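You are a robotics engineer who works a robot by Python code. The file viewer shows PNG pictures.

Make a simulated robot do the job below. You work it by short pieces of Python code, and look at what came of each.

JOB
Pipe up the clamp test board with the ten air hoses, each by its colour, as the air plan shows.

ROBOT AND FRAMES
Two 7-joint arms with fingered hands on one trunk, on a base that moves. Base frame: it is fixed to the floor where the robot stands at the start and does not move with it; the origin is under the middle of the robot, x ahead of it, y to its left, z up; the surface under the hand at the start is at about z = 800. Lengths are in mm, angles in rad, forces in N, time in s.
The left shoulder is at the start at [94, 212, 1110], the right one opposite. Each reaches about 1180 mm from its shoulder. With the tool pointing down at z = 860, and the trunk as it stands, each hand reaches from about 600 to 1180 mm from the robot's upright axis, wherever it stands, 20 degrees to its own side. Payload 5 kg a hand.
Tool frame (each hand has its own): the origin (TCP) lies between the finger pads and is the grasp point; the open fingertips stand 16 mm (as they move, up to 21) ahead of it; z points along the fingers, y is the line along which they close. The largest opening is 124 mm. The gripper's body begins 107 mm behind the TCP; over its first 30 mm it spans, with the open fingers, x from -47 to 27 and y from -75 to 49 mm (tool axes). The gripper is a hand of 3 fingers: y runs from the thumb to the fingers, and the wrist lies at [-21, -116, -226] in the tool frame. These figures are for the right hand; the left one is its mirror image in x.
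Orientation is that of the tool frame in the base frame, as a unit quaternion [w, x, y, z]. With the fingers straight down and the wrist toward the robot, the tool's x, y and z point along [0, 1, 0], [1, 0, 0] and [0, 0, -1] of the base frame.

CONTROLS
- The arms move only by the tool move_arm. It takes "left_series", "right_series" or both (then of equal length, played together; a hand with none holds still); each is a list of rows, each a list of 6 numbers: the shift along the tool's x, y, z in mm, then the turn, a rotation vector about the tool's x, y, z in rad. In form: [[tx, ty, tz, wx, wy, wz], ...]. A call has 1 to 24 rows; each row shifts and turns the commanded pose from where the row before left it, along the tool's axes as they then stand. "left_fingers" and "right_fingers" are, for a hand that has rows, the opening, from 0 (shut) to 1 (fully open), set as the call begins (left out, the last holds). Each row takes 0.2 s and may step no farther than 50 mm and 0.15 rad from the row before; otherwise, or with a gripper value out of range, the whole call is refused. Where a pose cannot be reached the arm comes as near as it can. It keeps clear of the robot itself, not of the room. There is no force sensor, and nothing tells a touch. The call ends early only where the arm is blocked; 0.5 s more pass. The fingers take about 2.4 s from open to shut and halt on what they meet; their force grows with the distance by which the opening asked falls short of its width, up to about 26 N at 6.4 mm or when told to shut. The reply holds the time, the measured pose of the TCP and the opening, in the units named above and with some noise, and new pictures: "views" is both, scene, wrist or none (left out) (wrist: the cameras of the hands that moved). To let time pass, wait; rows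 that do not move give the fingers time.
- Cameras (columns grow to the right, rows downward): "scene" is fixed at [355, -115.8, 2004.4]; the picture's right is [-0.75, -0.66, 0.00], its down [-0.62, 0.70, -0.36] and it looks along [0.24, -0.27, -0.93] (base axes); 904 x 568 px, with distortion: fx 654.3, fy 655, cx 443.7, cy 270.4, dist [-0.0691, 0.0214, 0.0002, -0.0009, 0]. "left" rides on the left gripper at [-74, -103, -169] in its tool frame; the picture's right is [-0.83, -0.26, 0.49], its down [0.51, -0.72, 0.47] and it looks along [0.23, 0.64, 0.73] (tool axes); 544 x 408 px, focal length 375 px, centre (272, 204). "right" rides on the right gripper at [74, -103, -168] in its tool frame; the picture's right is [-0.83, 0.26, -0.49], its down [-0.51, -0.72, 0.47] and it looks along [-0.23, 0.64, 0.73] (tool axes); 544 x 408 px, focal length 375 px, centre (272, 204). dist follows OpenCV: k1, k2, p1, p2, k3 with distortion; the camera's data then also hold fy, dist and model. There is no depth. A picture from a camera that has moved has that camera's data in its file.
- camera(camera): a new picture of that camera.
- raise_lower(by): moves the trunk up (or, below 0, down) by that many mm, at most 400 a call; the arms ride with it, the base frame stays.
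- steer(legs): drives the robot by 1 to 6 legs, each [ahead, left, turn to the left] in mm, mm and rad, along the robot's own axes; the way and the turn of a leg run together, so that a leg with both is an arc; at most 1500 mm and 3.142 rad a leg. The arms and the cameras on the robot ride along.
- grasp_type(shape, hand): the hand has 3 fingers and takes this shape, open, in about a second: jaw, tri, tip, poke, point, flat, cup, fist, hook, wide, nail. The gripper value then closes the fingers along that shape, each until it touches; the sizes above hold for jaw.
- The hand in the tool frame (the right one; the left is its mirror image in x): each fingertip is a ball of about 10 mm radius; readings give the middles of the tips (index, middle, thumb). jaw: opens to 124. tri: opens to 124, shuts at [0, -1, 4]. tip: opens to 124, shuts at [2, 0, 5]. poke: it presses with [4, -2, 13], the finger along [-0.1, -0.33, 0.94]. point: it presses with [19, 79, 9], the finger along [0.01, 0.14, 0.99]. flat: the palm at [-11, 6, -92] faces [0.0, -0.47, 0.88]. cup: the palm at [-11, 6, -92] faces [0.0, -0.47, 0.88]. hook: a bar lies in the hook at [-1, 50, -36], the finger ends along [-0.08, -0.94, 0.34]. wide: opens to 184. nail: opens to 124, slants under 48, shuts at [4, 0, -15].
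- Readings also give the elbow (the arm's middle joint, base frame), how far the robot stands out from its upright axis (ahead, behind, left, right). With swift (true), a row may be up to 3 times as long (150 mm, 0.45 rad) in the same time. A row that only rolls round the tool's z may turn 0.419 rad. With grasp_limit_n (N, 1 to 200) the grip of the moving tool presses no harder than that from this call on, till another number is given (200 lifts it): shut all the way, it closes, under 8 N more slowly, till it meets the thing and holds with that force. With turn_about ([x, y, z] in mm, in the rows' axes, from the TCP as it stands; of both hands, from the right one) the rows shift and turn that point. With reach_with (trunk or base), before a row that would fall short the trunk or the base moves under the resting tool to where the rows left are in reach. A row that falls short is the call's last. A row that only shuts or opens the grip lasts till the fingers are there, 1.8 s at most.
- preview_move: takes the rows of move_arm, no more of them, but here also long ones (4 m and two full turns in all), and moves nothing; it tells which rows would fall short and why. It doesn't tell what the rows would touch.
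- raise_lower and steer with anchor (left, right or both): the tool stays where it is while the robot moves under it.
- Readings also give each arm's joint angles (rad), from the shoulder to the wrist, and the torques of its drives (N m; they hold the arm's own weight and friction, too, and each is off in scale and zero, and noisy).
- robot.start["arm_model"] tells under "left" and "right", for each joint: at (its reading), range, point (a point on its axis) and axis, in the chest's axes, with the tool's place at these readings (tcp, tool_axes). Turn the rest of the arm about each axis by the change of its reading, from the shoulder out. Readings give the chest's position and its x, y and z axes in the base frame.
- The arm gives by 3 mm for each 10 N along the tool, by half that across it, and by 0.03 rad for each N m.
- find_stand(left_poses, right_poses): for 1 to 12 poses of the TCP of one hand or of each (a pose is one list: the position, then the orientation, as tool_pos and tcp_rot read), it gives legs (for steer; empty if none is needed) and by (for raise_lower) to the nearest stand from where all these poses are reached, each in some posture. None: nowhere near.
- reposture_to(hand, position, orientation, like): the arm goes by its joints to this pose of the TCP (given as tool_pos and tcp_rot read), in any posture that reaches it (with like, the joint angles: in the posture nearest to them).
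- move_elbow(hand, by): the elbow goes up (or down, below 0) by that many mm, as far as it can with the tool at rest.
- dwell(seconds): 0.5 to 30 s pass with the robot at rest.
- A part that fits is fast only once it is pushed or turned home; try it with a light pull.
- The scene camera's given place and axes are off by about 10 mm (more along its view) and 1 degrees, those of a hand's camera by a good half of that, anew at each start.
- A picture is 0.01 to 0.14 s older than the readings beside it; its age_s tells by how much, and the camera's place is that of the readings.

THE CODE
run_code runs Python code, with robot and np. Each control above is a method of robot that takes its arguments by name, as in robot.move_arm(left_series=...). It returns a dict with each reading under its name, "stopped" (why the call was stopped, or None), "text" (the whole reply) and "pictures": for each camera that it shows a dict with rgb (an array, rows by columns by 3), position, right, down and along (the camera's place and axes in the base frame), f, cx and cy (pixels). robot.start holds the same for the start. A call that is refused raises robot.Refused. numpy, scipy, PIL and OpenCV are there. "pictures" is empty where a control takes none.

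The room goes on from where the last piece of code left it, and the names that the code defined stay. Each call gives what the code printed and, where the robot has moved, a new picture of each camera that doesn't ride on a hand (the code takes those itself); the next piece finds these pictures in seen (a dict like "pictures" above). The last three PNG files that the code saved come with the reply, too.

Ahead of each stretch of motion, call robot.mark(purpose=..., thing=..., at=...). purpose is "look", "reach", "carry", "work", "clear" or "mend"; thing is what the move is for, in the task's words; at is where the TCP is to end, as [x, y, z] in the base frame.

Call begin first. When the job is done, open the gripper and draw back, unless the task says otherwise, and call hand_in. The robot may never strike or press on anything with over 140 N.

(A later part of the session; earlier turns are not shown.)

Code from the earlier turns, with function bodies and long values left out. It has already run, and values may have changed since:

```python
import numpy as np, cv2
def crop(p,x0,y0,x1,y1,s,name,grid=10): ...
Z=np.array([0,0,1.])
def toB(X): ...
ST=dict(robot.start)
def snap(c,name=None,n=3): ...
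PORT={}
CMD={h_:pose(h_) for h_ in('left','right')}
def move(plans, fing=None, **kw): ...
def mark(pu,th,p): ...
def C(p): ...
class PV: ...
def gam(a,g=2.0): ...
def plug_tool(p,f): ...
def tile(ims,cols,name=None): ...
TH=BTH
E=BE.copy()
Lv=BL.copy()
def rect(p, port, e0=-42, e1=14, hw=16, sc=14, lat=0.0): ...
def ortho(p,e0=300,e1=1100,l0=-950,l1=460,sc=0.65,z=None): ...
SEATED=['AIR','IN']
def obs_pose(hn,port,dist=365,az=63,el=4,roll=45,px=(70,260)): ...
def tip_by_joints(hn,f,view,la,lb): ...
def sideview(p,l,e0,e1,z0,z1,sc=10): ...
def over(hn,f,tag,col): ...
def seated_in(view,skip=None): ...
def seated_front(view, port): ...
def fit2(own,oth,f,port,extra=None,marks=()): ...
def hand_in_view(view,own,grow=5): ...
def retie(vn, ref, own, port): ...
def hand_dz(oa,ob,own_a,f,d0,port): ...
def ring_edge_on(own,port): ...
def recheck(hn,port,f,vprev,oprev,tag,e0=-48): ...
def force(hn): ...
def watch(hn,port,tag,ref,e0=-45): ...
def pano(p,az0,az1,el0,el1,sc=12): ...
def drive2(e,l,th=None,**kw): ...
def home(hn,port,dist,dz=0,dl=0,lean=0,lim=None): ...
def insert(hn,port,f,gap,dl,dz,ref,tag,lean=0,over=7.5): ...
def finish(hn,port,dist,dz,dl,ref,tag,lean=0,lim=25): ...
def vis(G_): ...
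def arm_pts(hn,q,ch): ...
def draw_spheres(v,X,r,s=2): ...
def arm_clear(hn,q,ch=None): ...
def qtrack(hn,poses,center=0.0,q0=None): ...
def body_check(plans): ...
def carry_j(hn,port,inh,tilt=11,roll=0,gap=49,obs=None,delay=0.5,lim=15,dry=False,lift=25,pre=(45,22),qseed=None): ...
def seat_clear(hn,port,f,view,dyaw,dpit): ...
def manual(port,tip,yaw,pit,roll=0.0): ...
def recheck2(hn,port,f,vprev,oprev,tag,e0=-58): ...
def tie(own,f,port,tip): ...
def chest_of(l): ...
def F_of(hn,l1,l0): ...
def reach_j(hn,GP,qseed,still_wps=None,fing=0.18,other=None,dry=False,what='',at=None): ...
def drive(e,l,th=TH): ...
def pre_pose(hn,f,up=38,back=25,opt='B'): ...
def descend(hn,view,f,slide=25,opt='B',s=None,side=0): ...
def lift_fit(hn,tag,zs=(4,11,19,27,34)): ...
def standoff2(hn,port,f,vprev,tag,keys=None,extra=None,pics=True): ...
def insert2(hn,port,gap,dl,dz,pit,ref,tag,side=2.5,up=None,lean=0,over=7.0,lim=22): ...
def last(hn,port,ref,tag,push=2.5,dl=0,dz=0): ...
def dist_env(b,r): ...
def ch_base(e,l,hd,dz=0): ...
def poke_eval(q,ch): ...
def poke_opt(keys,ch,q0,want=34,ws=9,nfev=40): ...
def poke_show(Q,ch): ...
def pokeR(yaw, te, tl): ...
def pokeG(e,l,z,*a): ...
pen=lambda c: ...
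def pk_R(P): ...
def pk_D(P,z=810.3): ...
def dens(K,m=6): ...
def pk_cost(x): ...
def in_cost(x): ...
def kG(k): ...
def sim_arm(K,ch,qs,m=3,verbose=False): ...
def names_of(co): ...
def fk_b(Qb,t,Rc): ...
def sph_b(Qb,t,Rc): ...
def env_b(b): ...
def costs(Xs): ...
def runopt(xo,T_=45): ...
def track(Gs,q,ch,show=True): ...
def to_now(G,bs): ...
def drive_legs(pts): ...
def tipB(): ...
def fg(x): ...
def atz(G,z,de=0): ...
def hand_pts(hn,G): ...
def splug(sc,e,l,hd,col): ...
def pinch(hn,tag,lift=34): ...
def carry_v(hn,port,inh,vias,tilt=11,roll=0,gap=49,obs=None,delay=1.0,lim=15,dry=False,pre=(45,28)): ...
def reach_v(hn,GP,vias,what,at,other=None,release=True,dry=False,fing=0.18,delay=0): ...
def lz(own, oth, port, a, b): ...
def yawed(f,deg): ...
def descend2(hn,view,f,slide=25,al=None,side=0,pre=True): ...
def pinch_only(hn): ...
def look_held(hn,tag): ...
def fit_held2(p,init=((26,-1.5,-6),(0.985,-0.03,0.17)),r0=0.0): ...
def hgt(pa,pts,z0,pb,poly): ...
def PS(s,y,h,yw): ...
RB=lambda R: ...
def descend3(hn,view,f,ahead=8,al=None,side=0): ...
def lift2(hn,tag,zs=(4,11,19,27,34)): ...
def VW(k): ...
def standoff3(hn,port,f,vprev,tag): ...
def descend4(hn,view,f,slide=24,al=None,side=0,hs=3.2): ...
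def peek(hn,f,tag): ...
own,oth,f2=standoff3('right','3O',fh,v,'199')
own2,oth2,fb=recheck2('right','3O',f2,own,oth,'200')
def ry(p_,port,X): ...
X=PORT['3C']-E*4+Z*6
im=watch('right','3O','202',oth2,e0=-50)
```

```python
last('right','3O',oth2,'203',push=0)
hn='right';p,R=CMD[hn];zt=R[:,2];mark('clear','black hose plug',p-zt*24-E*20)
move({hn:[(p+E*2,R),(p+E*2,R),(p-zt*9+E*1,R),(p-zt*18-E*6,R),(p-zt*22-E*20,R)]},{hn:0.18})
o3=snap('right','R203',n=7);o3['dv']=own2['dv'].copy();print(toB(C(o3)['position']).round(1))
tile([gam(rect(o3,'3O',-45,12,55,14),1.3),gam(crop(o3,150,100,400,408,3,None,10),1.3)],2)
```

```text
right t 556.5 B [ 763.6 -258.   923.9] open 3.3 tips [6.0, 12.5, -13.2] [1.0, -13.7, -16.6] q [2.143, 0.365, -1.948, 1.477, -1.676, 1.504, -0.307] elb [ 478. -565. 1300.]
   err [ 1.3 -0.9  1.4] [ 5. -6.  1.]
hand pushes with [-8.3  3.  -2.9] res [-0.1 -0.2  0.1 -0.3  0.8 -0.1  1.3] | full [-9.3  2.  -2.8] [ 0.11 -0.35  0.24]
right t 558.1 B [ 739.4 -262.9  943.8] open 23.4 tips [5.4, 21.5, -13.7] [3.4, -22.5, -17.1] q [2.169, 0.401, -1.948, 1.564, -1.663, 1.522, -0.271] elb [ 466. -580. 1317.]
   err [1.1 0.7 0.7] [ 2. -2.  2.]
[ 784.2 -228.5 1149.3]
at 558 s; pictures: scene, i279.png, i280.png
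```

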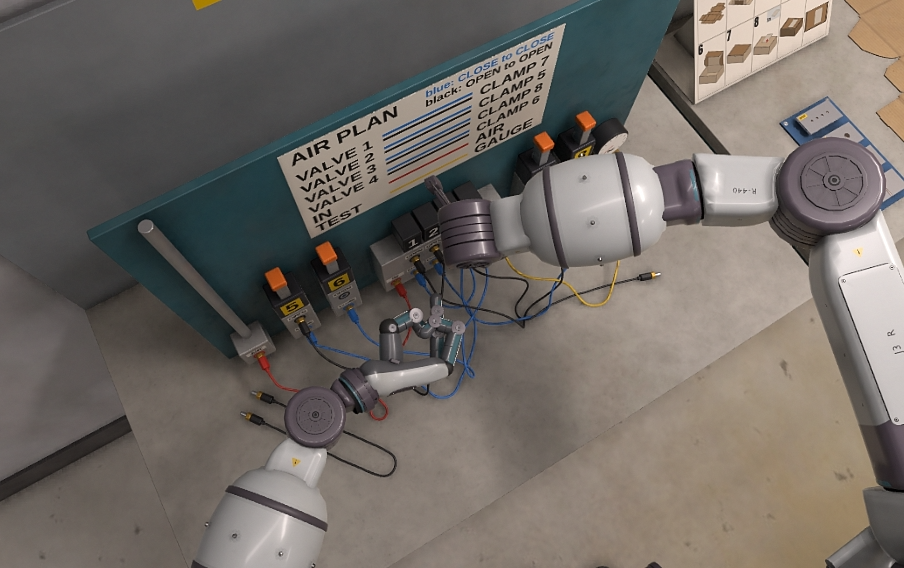

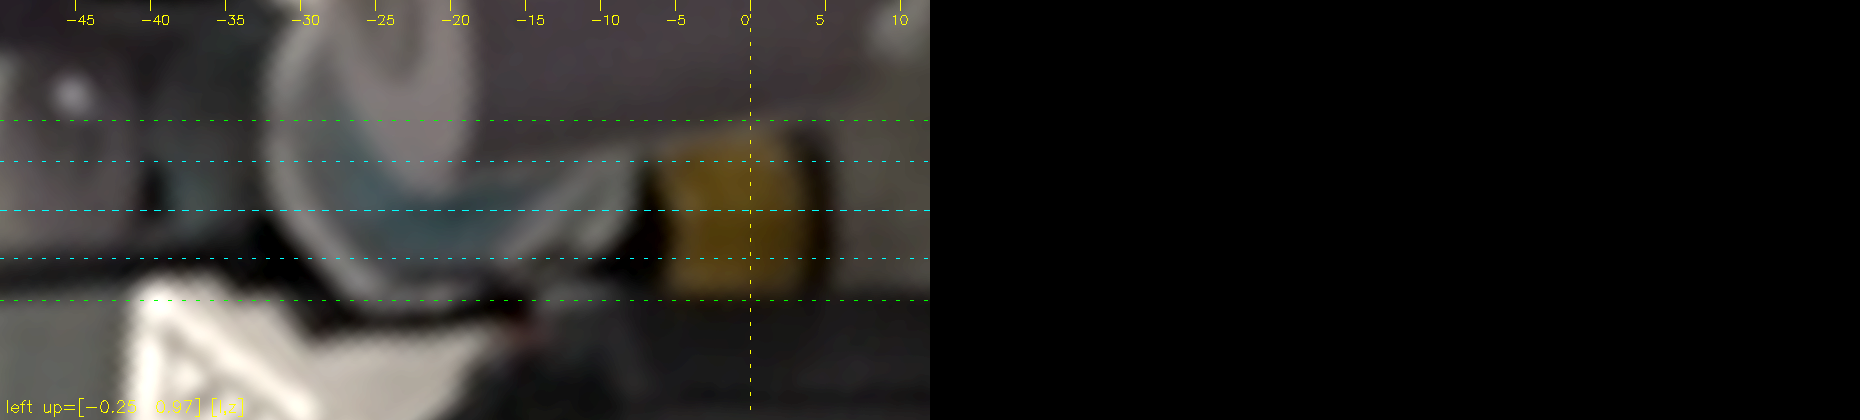

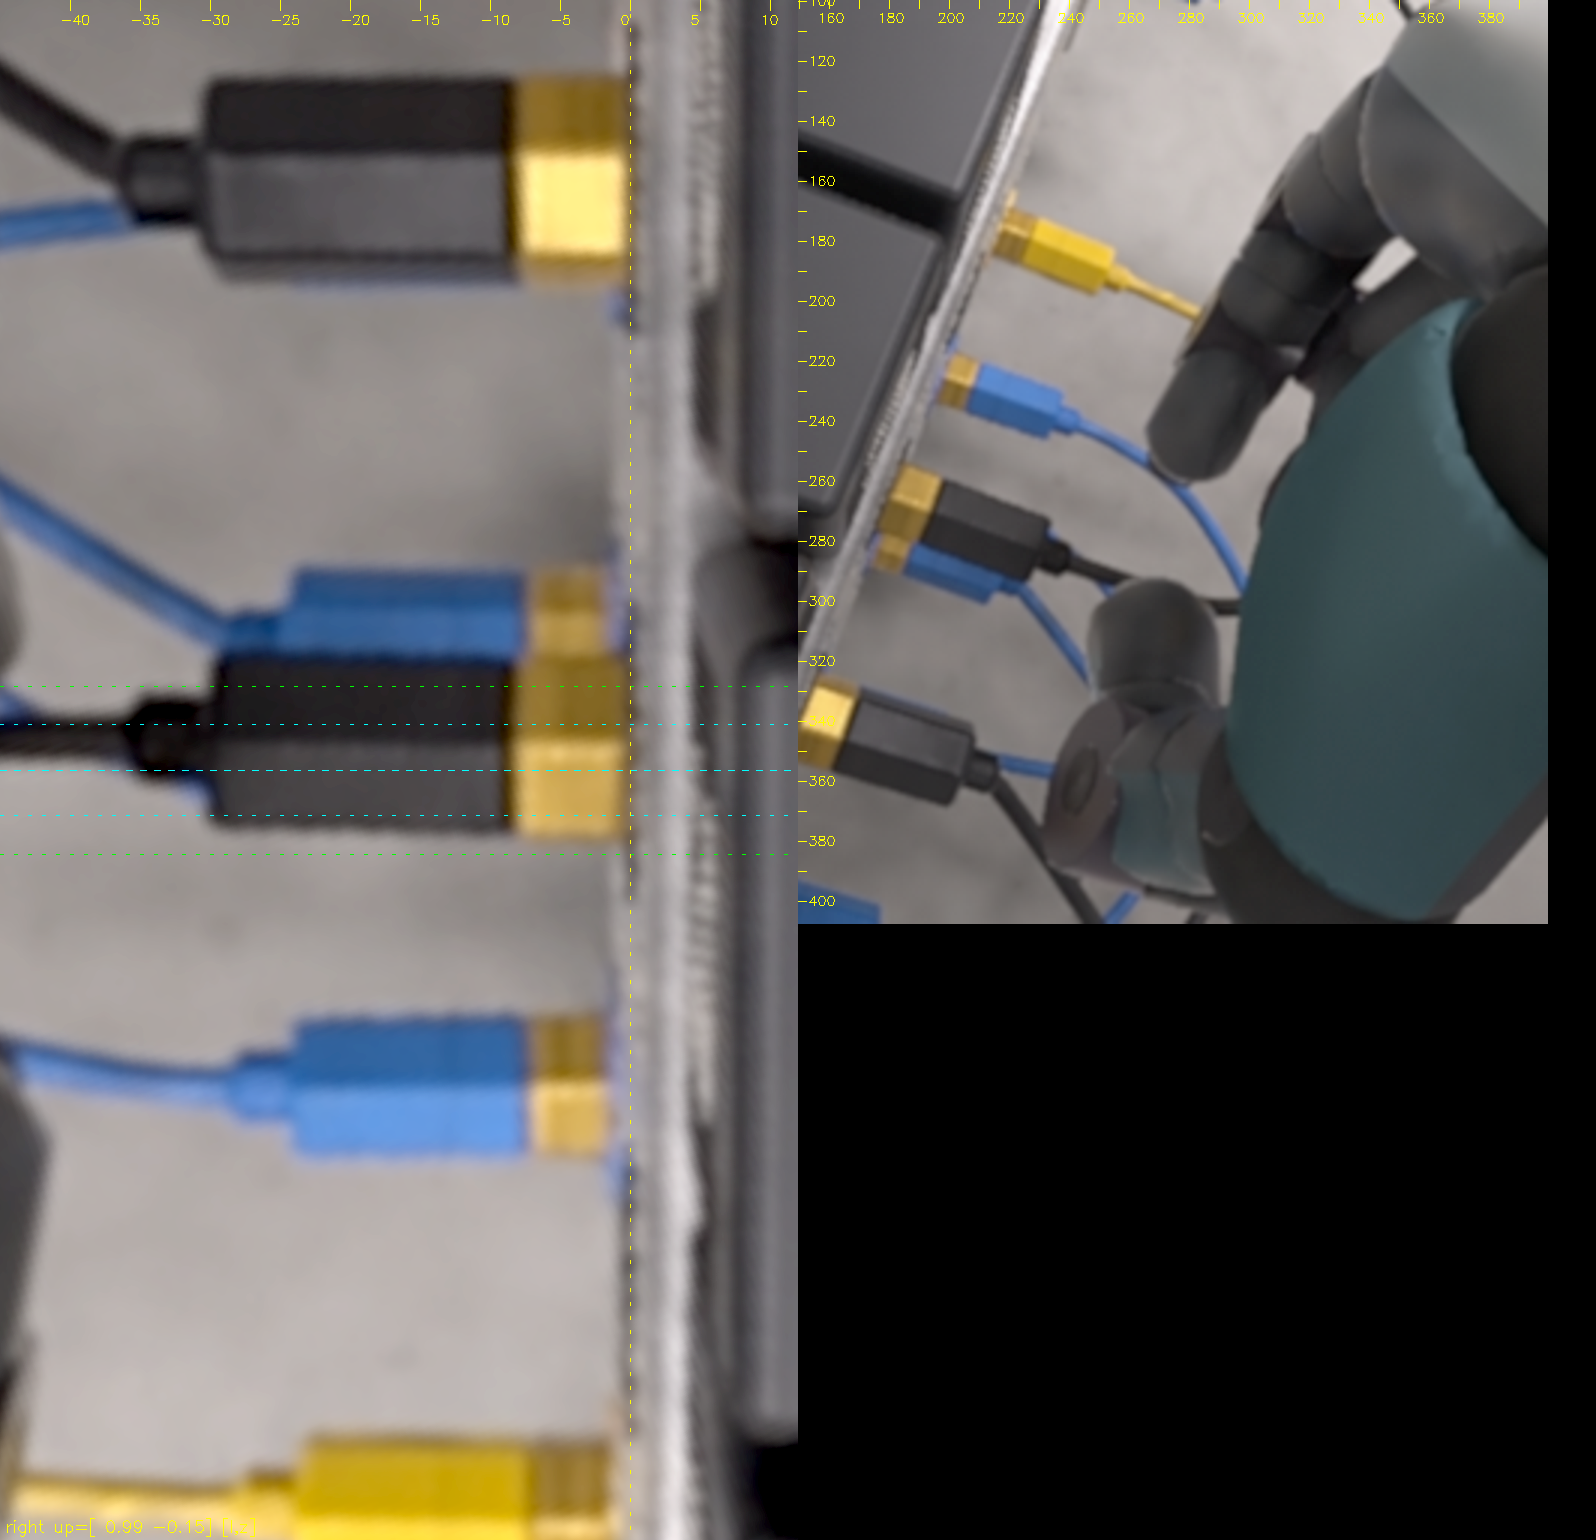

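```python
import inspect
if '3O' not in SEATED: SEATED.append('3O')
print(SEATED)
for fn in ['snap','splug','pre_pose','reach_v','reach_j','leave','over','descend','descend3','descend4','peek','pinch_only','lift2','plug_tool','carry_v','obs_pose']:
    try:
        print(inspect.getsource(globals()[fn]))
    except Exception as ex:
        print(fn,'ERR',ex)
sc=snap('scene','204',n=5)
```

```text
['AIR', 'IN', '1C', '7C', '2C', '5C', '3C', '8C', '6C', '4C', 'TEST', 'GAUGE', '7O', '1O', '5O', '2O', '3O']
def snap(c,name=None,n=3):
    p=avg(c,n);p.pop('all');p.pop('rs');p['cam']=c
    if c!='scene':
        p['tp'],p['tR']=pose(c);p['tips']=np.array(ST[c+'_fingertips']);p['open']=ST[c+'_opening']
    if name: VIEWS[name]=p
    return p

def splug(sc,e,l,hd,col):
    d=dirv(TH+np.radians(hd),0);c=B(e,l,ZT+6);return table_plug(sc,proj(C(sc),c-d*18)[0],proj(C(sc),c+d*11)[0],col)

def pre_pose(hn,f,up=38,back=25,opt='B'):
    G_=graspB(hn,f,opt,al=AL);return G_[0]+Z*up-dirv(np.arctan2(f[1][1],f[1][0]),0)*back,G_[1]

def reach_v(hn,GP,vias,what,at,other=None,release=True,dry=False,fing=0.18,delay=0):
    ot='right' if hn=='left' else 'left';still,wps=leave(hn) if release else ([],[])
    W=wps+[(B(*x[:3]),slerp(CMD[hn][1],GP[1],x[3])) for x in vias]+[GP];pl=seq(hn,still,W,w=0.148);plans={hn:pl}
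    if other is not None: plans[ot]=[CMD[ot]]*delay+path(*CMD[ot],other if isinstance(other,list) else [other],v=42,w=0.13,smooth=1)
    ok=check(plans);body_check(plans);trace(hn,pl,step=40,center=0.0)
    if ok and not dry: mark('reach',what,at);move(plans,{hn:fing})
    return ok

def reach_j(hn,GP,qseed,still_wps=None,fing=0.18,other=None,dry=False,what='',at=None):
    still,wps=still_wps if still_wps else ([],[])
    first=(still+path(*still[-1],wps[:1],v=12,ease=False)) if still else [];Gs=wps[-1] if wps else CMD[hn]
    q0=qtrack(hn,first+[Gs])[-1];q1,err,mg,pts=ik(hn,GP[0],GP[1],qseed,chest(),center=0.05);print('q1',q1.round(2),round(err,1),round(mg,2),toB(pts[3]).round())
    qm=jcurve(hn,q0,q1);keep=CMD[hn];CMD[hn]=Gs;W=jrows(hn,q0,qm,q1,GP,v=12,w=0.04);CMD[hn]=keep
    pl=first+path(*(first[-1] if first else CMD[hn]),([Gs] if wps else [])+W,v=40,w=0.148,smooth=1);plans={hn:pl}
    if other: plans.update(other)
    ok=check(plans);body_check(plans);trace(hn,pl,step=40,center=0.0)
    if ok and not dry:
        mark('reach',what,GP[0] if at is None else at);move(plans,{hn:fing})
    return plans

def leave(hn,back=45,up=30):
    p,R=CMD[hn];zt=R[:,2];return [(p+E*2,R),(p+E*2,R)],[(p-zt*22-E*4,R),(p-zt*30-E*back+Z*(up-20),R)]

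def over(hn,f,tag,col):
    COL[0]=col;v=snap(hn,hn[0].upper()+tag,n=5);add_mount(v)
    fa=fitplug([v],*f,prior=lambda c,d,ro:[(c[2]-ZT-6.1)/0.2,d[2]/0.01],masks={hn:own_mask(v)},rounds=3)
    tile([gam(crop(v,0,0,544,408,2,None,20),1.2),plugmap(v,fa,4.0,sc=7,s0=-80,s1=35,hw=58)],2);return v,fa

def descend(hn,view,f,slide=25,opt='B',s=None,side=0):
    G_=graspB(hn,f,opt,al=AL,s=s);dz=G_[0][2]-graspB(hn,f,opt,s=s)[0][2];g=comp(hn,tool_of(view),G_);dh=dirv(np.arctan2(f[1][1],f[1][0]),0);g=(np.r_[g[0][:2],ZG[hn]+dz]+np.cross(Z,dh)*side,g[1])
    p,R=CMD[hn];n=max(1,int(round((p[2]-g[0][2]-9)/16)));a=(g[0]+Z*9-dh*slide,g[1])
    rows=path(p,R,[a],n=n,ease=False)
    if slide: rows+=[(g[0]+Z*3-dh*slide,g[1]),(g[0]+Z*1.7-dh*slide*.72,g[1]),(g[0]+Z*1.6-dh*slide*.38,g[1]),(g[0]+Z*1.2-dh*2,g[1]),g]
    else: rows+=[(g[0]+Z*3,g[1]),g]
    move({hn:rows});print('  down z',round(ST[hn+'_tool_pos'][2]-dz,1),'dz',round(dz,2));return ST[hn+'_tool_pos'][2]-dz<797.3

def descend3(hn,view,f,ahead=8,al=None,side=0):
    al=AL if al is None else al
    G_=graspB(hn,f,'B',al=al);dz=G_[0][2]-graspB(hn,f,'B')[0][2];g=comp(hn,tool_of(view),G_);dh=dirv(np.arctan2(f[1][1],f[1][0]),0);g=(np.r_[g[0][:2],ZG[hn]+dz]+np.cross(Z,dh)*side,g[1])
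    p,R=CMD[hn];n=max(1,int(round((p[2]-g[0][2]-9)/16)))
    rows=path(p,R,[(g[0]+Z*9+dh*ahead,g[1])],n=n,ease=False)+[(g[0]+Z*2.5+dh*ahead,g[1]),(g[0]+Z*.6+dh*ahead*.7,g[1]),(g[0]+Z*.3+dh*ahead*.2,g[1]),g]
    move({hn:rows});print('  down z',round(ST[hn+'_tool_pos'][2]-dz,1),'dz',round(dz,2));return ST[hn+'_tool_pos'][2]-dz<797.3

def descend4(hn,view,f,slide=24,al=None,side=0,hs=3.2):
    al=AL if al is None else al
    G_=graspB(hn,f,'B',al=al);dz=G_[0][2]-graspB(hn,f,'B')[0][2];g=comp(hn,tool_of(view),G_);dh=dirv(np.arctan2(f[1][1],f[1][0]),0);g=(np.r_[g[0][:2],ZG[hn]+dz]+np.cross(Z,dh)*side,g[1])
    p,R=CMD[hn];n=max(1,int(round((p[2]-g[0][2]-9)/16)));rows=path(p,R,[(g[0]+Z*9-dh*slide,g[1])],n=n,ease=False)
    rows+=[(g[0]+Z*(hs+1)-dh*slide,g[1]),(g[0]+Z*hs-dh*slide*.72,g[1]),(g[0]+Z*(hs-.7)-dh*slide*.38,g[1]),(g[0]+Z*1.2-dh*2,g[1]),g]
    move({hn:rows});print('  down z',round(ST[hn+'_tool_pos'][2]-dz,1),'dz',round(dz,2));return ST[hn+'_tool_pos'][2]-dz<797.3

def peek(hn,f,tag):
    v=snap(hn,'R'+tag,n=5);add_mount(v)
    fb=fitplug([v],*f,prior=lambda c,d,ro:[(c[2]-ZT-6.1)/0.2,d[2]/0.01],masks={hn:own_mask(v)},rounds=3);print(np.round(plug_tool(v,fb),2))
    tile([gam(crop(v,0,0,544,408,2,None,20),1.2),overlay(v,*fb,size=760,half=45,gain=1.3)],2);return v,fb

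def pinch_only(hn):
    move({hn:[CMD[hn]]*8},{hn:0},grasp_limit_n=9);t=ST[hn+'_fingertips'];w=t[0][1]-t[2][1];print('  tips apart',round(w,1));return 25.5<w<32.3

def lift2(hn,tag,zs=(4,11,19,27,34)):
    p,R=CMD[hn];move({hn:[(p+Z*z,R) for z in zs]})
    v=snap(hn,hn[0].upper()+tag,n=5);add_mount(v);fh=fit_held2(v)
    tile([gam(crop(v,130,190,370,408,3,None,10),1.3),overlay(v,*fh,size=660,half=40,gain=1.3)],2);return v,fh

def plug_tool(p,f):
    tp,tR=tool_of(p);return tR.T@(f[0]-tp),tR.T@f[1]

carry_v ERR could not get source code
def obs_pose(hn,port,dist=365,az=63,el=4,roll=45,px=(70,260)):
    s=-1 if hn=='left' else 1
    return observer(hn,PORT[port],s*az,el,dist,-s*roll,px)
at 558 s; pictures: none, as the robot has not moved
```

```python
tile([gam(ortho(sc,350,900,-900,350,sc=1.45),1.4)],1)
tile([gam(crop(sc,560,150,760,350,5,None,10),1.5)],1)
print(toB(CMD['right'][0]),toB(CMD['left'][0]),np.round(ST['right_joints'],2) if 'right_joints' in ST else list(ST.keys()))
```

```text
[ 738.3  -263.57  943.13] [ 665.34 -149.82 1060.46] ['stopped', 'text', 'time', 'left_tool_pos', 'left_tcp_rot', 'left_opening', 'left_shape', 'left_fingertips', 'left_joint angles', 'left_joint torques', 'left_elbow', 'right_tool_pos', 'right_tcp_rot', 'right_opening', 'right_shape', 'right_fingertips', 'right_joint angles', 'right_joint torques', 'right_elbow', 'trunk travel left (down, up)', 'robot x, y, heading', 'stands out', 'chest position', 'chest axes', 'pictures', 'arm_model', "left joints allow a turn about the tool's z of", "right joints allow a turn about the tool's z of", 'cut short']
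at 558 s; pictures: i281.png, i282.png
```

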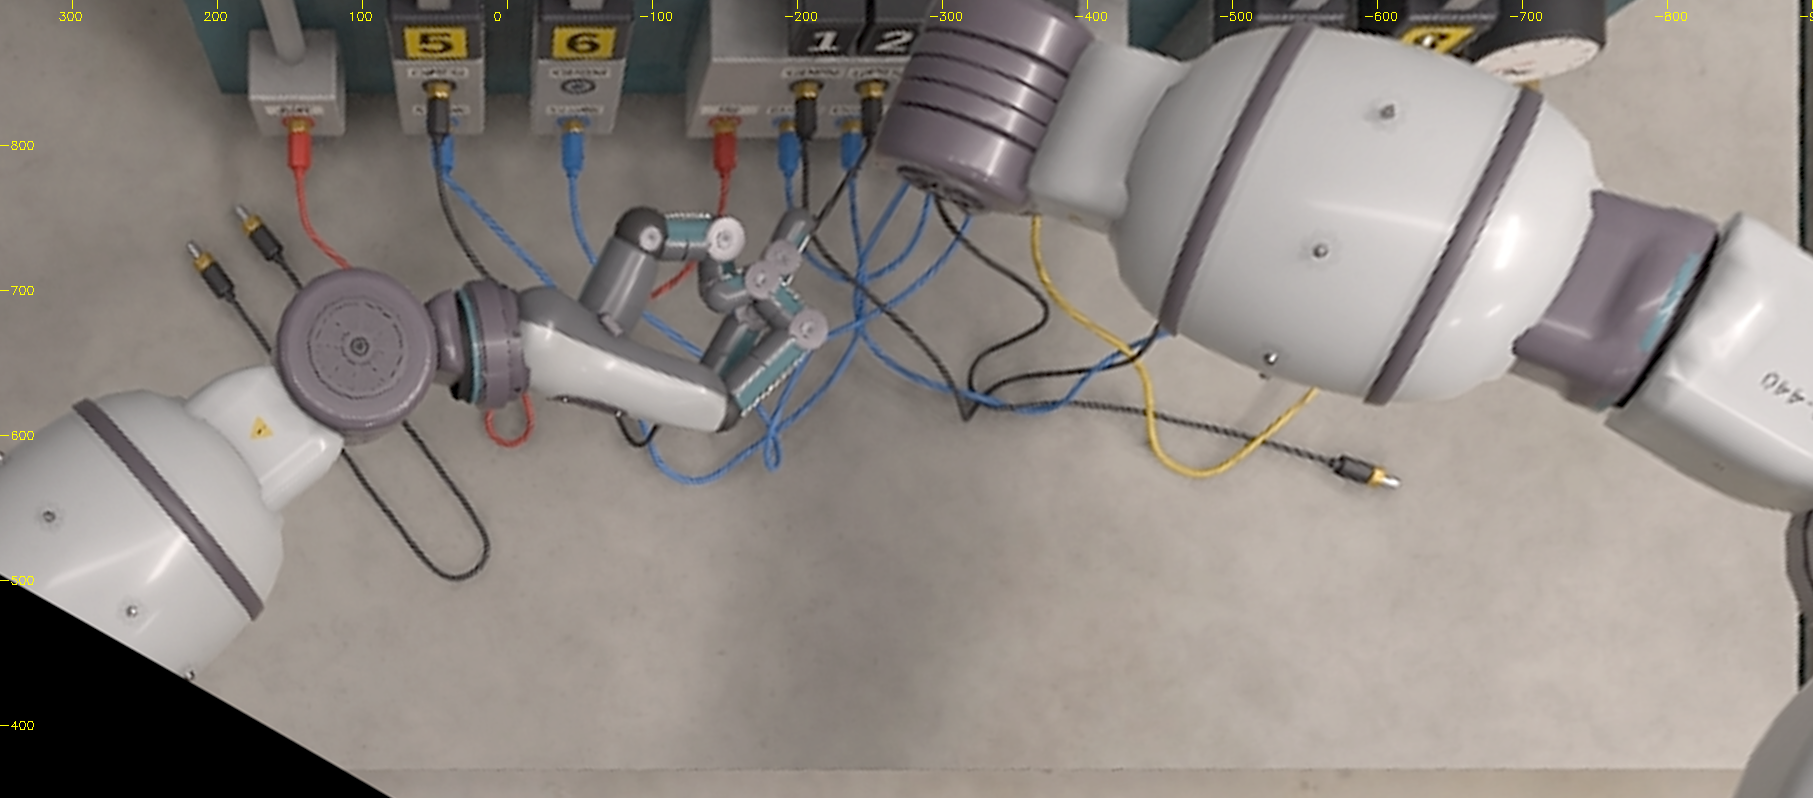

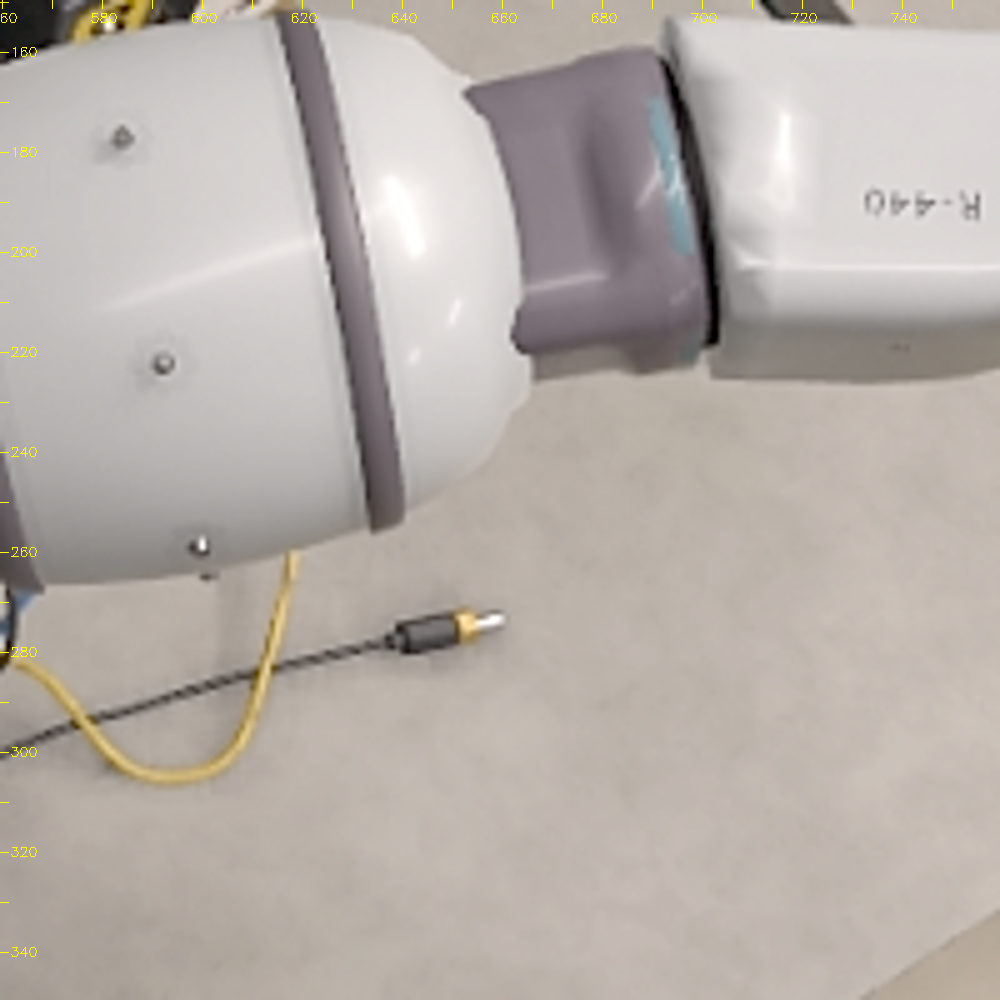

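```python
f=splug(sc,573,-596,-108,'black')
print(toB(f[0]),np.degrees(np.arctan2(f[1][1],f[1][0])-TH))
GP=pre_pose('right',f,up=42,back=6)
print(toB(GP[0]),np.round(ST['right_joint angles'],2),np.round(ST['left_joint angles'],2))
GO=obs_pose('left','8O',el=13);print(toB(GO[0]))
p,R=CMD['right']
sw=([],[(p-E*25+Z*12,R)])
pl=reach_j('right',GP,[2.1,0.85,-2.1,1.8,-1.0,1.3,1.2],sw,dry=True,what='black hose plug',at=f[0])
```

```text
fit c [ 569.9 -599.1  806.4] yaw/pitch/roll [-107.7    0.     3. ]  sd [0.3 0.2 0.1 0.6 0.3 2. ] rms 0.91
[ 569.86 -599.12  806.39] -107.73761113643319
[ 578.95 -569.08  834.96] [ 2.17  0.4  -1.95  1.56 -1.66  1.52 -0.27] [ 1.61  1.04 -1.38  1.91 -0.41  0.56 -0.13]
[ 665.34 -415.14 1060.45]
q1 [ 1.94  0.88 -1.9   1.48 -1.12  1.65  0.87] 0.0 0.36 [ 345. -774. 1225.]
right: n 16 board 37@15 table 40@15 | hands 70@0 | every row is in reach
right arm: board 44@15 table 197 | arms apart 70@0
   0 [ 2.19  0.43 -1.95  1.64 -1.66  1.54 -0.23] err 0.0 mg 0.47 elb [ 460. -597. 1327.] wr [ 664. -225. 1199.]
   15 [ 2.02  0.86 -2.02  1.48 -1.06  1.6   0.84] err 0.0 mg 0.41 elb [ 353. -768. 1247.] wr [ 700. -569. 1058.]
at 558 s; pictures: scene
```

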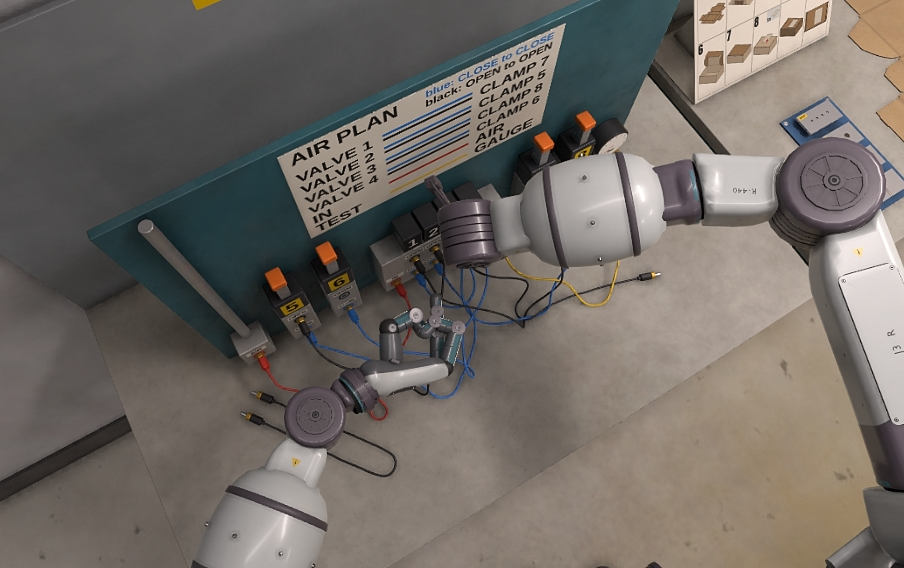

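```python
pl=reach_j('right',GP,[2.1,0.85,-2.1,1.8,-1.0,1.3,1.2],sw,dry=False,what='second plug of the black hose from VALVE 3 OPEN',at=f[0])
v,fa=over('right',f,'205','black')
```

```text
q1 [ 1.94  0.88 -1.9   1.48 -1.12  1.65  0.87] 0.0 0.36 [ 345. -774. 1225.]
right: n 16 board 37@15 table 40@15 | hands 70@0 | every row is in reach
right arm: board 44@15 table 197 | arms apart 70@0
   0 [ 2.19  0.43 -1.95  1.64 -1.66  1.54 -0.23] err 0.0 mg 0.47 elb [ 460. -597. 1327.] wr [ 664. -225. 1199.]
   15 [ 2.02  0.86 -2.02  1.48 -1.06  1.6   0.84] err 0.0 mg 0.41 elb [ 353. -768. 1247.] wr [ 700. -569. 1058.]
right t 561.8 B [ 579.8 -566.7  834.7] open 23.4 tips [5.4, 21.5, -13.7] [3.4, -22.5, -17.1] q [2.047, 0.866, -2.033, 1.491, -1.051, 1.6, 0.843] elb [ 353. -768. 1246.]
   err [ 0.9  2.3 -0.3] [4. 1. 2.]
fit c [ 570.5 -597.8  806.4] yaw/pitch/roll [-105.8   -0.2   -0.2]  sd [0.1 0.1 0.2 0.4 0.5 1. ] rms 0.76
at 562 s; pictures: scene, i283.png
```

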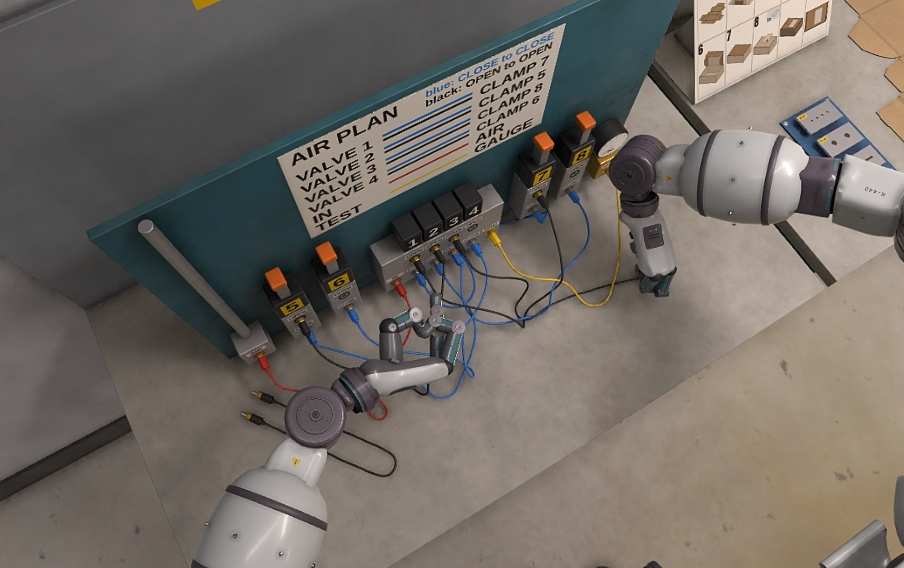

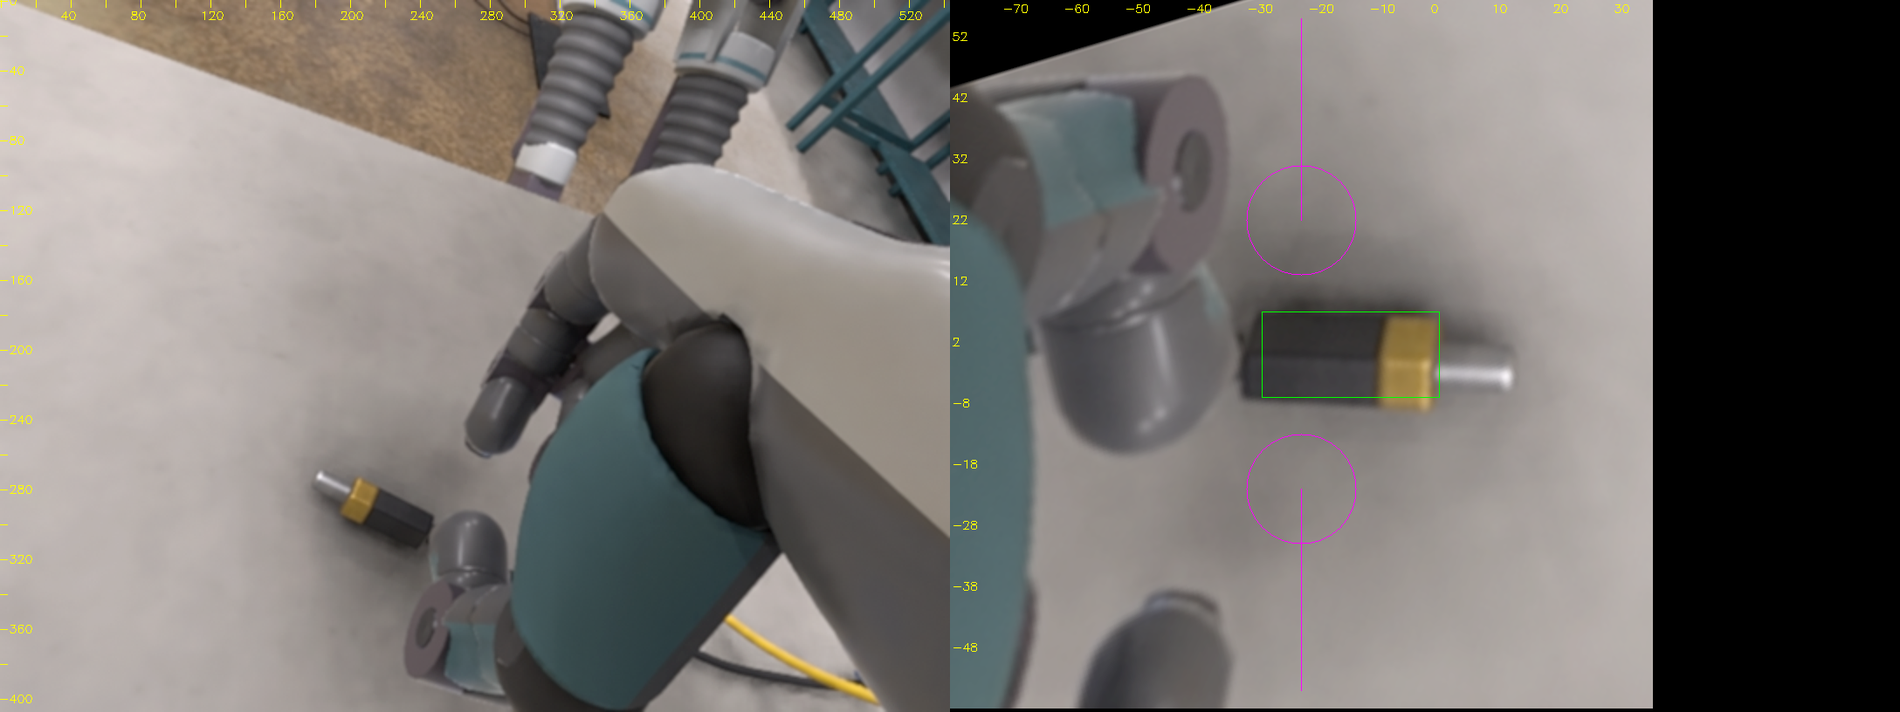

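```python
mark('reach','second plug of the black hose from VALVE 3 OPEN',fa[0])
descend('right',v,fa,slide=0)
if pinch_only('right'):
    mark('carry','black hose to CLAMP 8 OPEN',PORT['8O']-E*40)
    v,fh=lift2('right','206');inh=plug_tool(v,fh);print(np.round(inh,2))
```

```text
right t 563.1 B [ 576.5 -574.3  792.9] open 23.4 tips [5.4, 19.6, -15.1] [3.4, -22.5, -17.1] q [1.979, 0.845, -2.047, 1.454, -1.093, 1.557, 0.789] elb [ 358. -761. 1230.]
   err [ 0.4  1.6 -0.3] [ 3. -2.  1.]
  down z 793.1 dz -0.24
right t 564.9 B [ 576.4 -574.1  792.7] open 11.3 tips [5.7, 14.2, -14.5] [2.8, -15.6, -17.3] q [1.979, 0.845, -2.047, 1.454, -1.093, 1.557, 0.789] elb [ 358. -761. 1230.]
   err [ 0.4  1.8 -0.5] [ 3. -2.  1.]
  tips apart 29.8
right t 566.4 B [ 575.8 -576.5  828.7] open 6.9 tips [5.9, 13.0, -13.8] [2.9, -15.2, -16.9] q [2.021, 0.871, -2.03, 1.491, -1.084, 1.599, 0.813] elb [ 349. -771. 1243.]
   err [-0.2 -0.6  1.5] [ 4. -4.  1.]
fit c [ 571.4 -598.8  835.2] yaw/pitch/roll [-105.8   -4.7   -3.8]  sd [0.1 0.2 0.4 0.4 0.6 1.2] rms 0.88
  tool: c [24.2 -1.6 -5.5] d [0.99 0.   0.15] | index [-14.6   5.4 -19.3] thumb [ 13.6   8.1 -22.8]
[[24.21 -1.57 -5.47]
 [ 0.99  0.    0.15]]
at 566 s; pictures: scene, i284.png
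```

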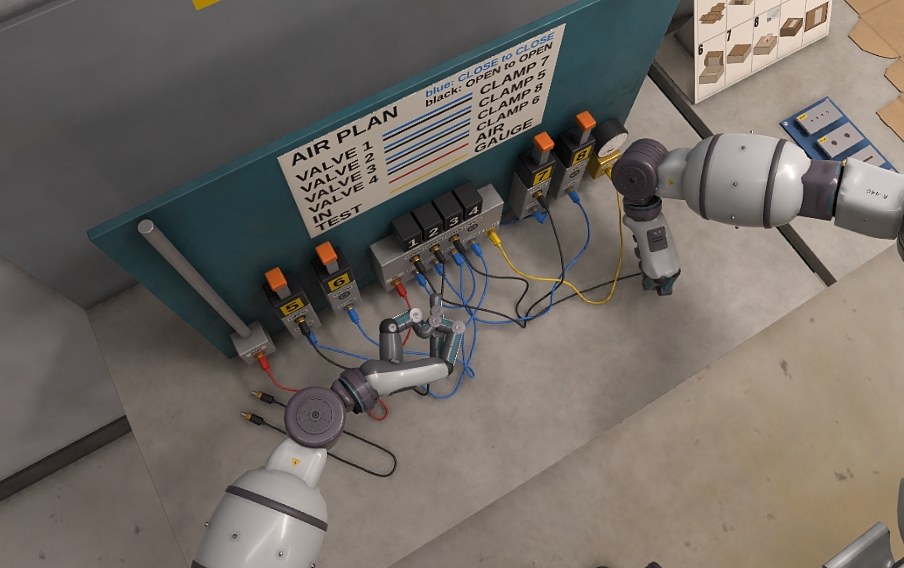

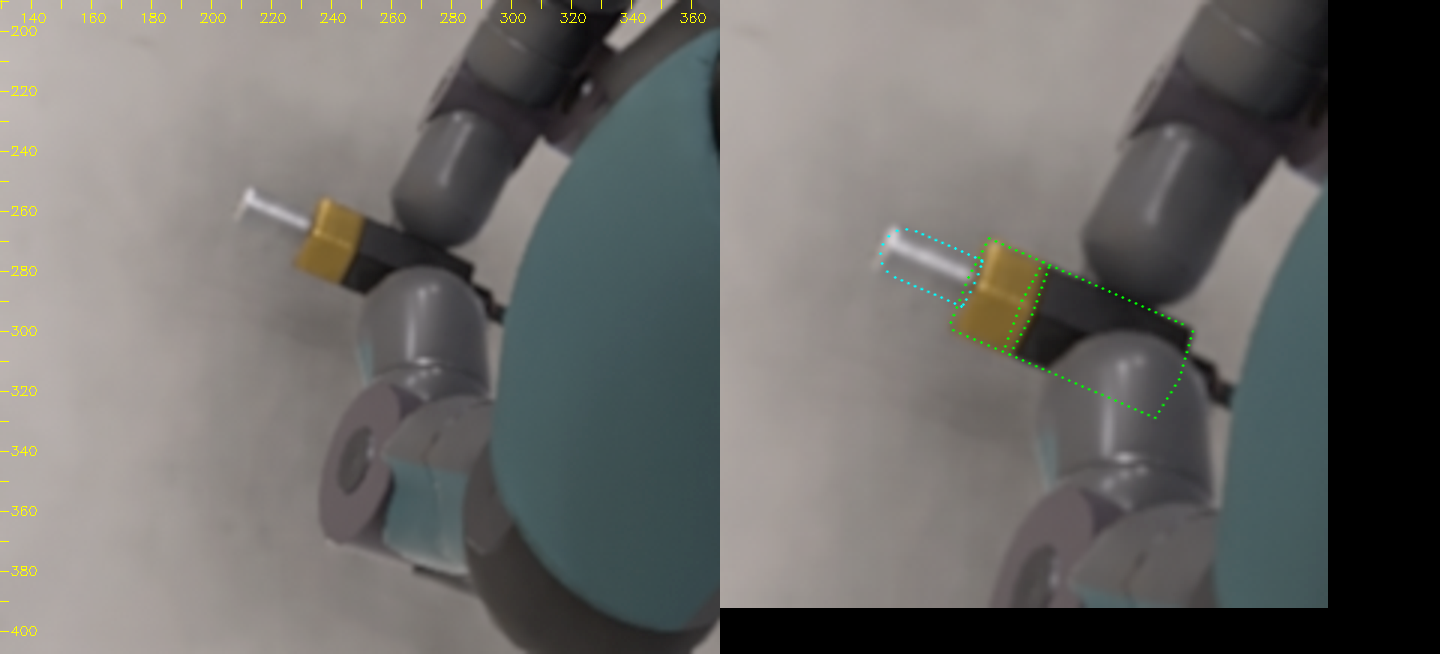

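```python
import dis
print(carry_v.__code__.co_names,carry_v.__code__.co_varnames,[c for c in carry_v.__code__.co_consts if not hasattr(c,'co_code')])
vias=[(520,-555,832,0.03),(470,-510,842,0.12),(470,-470,890,0.3),(560,-480,985,0.65)]
GO=obs_pose('left','8O',el=13)
r=carry_v('right','8O',inh,vias,tilt=11,roll=-17,obs=GO,delay=6,dry=True)
```

```text
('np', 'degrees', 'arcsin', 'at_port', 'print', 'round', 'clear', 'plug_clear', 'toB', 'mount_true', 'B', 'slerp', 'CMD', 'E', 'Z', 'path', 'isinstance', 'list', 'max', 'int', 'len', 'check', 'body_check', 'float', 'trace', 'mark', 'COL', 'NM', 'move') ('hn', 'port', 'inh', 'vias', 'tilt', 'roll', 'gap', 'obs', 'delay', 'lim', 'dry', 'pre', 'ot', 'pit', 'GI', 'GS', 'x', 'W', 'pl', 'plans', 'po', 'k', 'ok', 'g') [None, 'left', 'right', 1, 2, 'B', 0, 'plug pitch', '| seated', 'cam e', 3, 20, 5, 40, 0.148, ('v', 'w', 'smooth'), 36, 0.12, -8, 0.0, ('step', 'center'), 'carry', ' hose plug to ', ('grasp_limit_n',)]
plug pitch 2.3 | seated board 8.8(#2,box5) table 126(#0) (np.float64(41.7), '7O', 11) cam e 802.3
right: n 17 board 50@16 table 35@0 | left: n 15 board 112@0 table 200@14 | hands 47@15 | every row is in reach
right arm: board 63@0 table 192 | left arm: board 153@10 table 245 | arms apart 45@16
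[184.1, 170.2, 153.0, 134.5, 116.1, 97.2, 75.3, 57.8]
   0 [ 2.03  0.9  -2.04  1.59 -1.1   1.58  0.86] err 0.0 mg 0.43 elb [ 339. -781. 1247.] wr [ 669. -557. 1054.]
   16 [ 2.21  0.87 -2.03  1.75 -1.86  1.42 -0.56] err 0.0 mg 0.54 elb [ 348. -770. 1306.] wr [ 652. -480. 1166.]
at 566 s; pictures: scene
```

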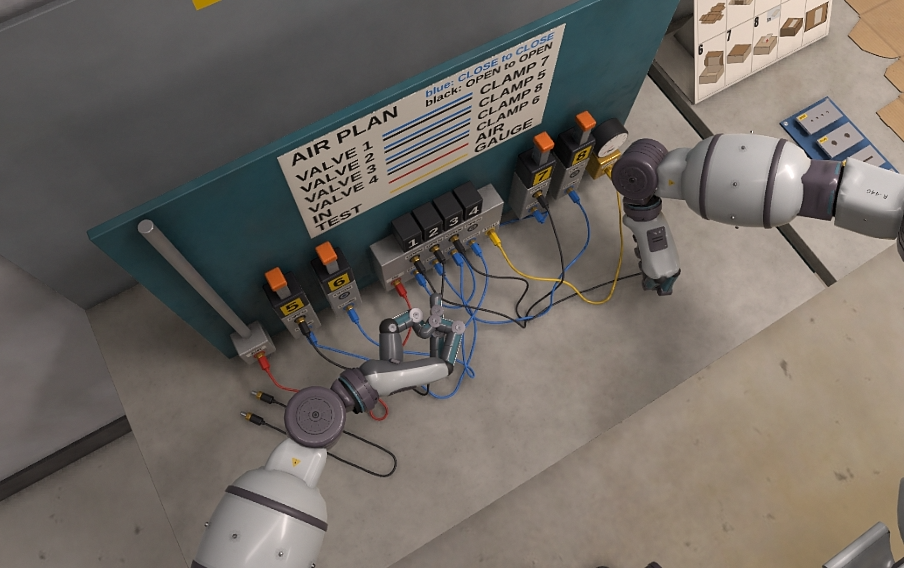

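```python
r=carry_v('right','8O',inh,vias,tilt=11,roll=-17,obs=GO,delay=6,dry=False)
own,oth,f2=standoff3('right','8O',fh,v,'207')
```

```text
plug pitch 2.3 | seated board 8.8(#2,box5) table 126(#0) (np.float64(41.7), '7O', 11) cam e 802.3
right: n 17 board 50@16 table 35@0 | left: n 15 board 112@0 table 200@14 | hands 47@15 | every row is in reach
right arm: board 63@0 table 192 | left arm: board 153@10 table 245 | arms apart 45@16
[184.1, 170.2, 153.0, 134.5, 116.1, 97.2, 75.3, 57.8]
   0 [ 2.03  0.9  -2.04  1.59 -1.1   1.58  0.86] err 0.0 mg 0.43 elb [ 339. -781. 1247.] wr [ 669. -557. 1054.]
   16 [ 2.21  0.87 -2.03  1.75 -1.86  1.42 -0.56] err 0.0 mg 0.54 elb [ 348. -770. 1306.] wr [ 652. -480. 1166.]
right t 571.1 B [ 716.4 -523.5  925.9] open 5.1 tips [5.9, 12.2, -14.2] [3.2, -14.1, -15.9] q [2.234, 0.871, -2.039, 1.765, -1.852, 1.415, -0.559] elb [ 346. -772. 1306.]
   err [-0.9  2.5  1. ] [ 4. -4.  4.]
left t 571.1 B [ 662.7 -417.6 1062.3] open 0.0 tips [-5.1, 0.7, 4.0] [-8.2, -3.9, -49.7] q [1.84, 0.579, -1.641, 1.864, -0.574, 0.126, 0.131] elb [ 428.  230. 1173.]
   err [-2.6 -2.4  1.8] [-2.  4.  2.]
R207 8O [-3.7  2.3] 0.33
R207 ['8O'] dv [-0.9 -1.4  0.1 -1.5  1.6 -0.6] res 0.04
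L207 8O [ 0.6 -1. ] 0.45
L207 ['8O'] dv [ 0.1 -0.   0.4 -1.2 -0.3  0.3] res 0.03
fit c [ 740.1 -526.6  936.4] yaw/pitch/roll [ 0.6  3.2 13.2]  sd [0.1 0.  0.1 0.2 0.3 0.7] rms 0.97
  tip rel. port [-36.3   0.7   1.7] r0 13.0
  tool: c [25.6 -1.7 -6.3] d [ 0.99 -0.01  0.14] | index [-14.6   0.8 -20.8] thumb [ 10.2   9.8 -23.5]
at 571 s; pictures: scene, i285.png, i286.png, i287.png
```

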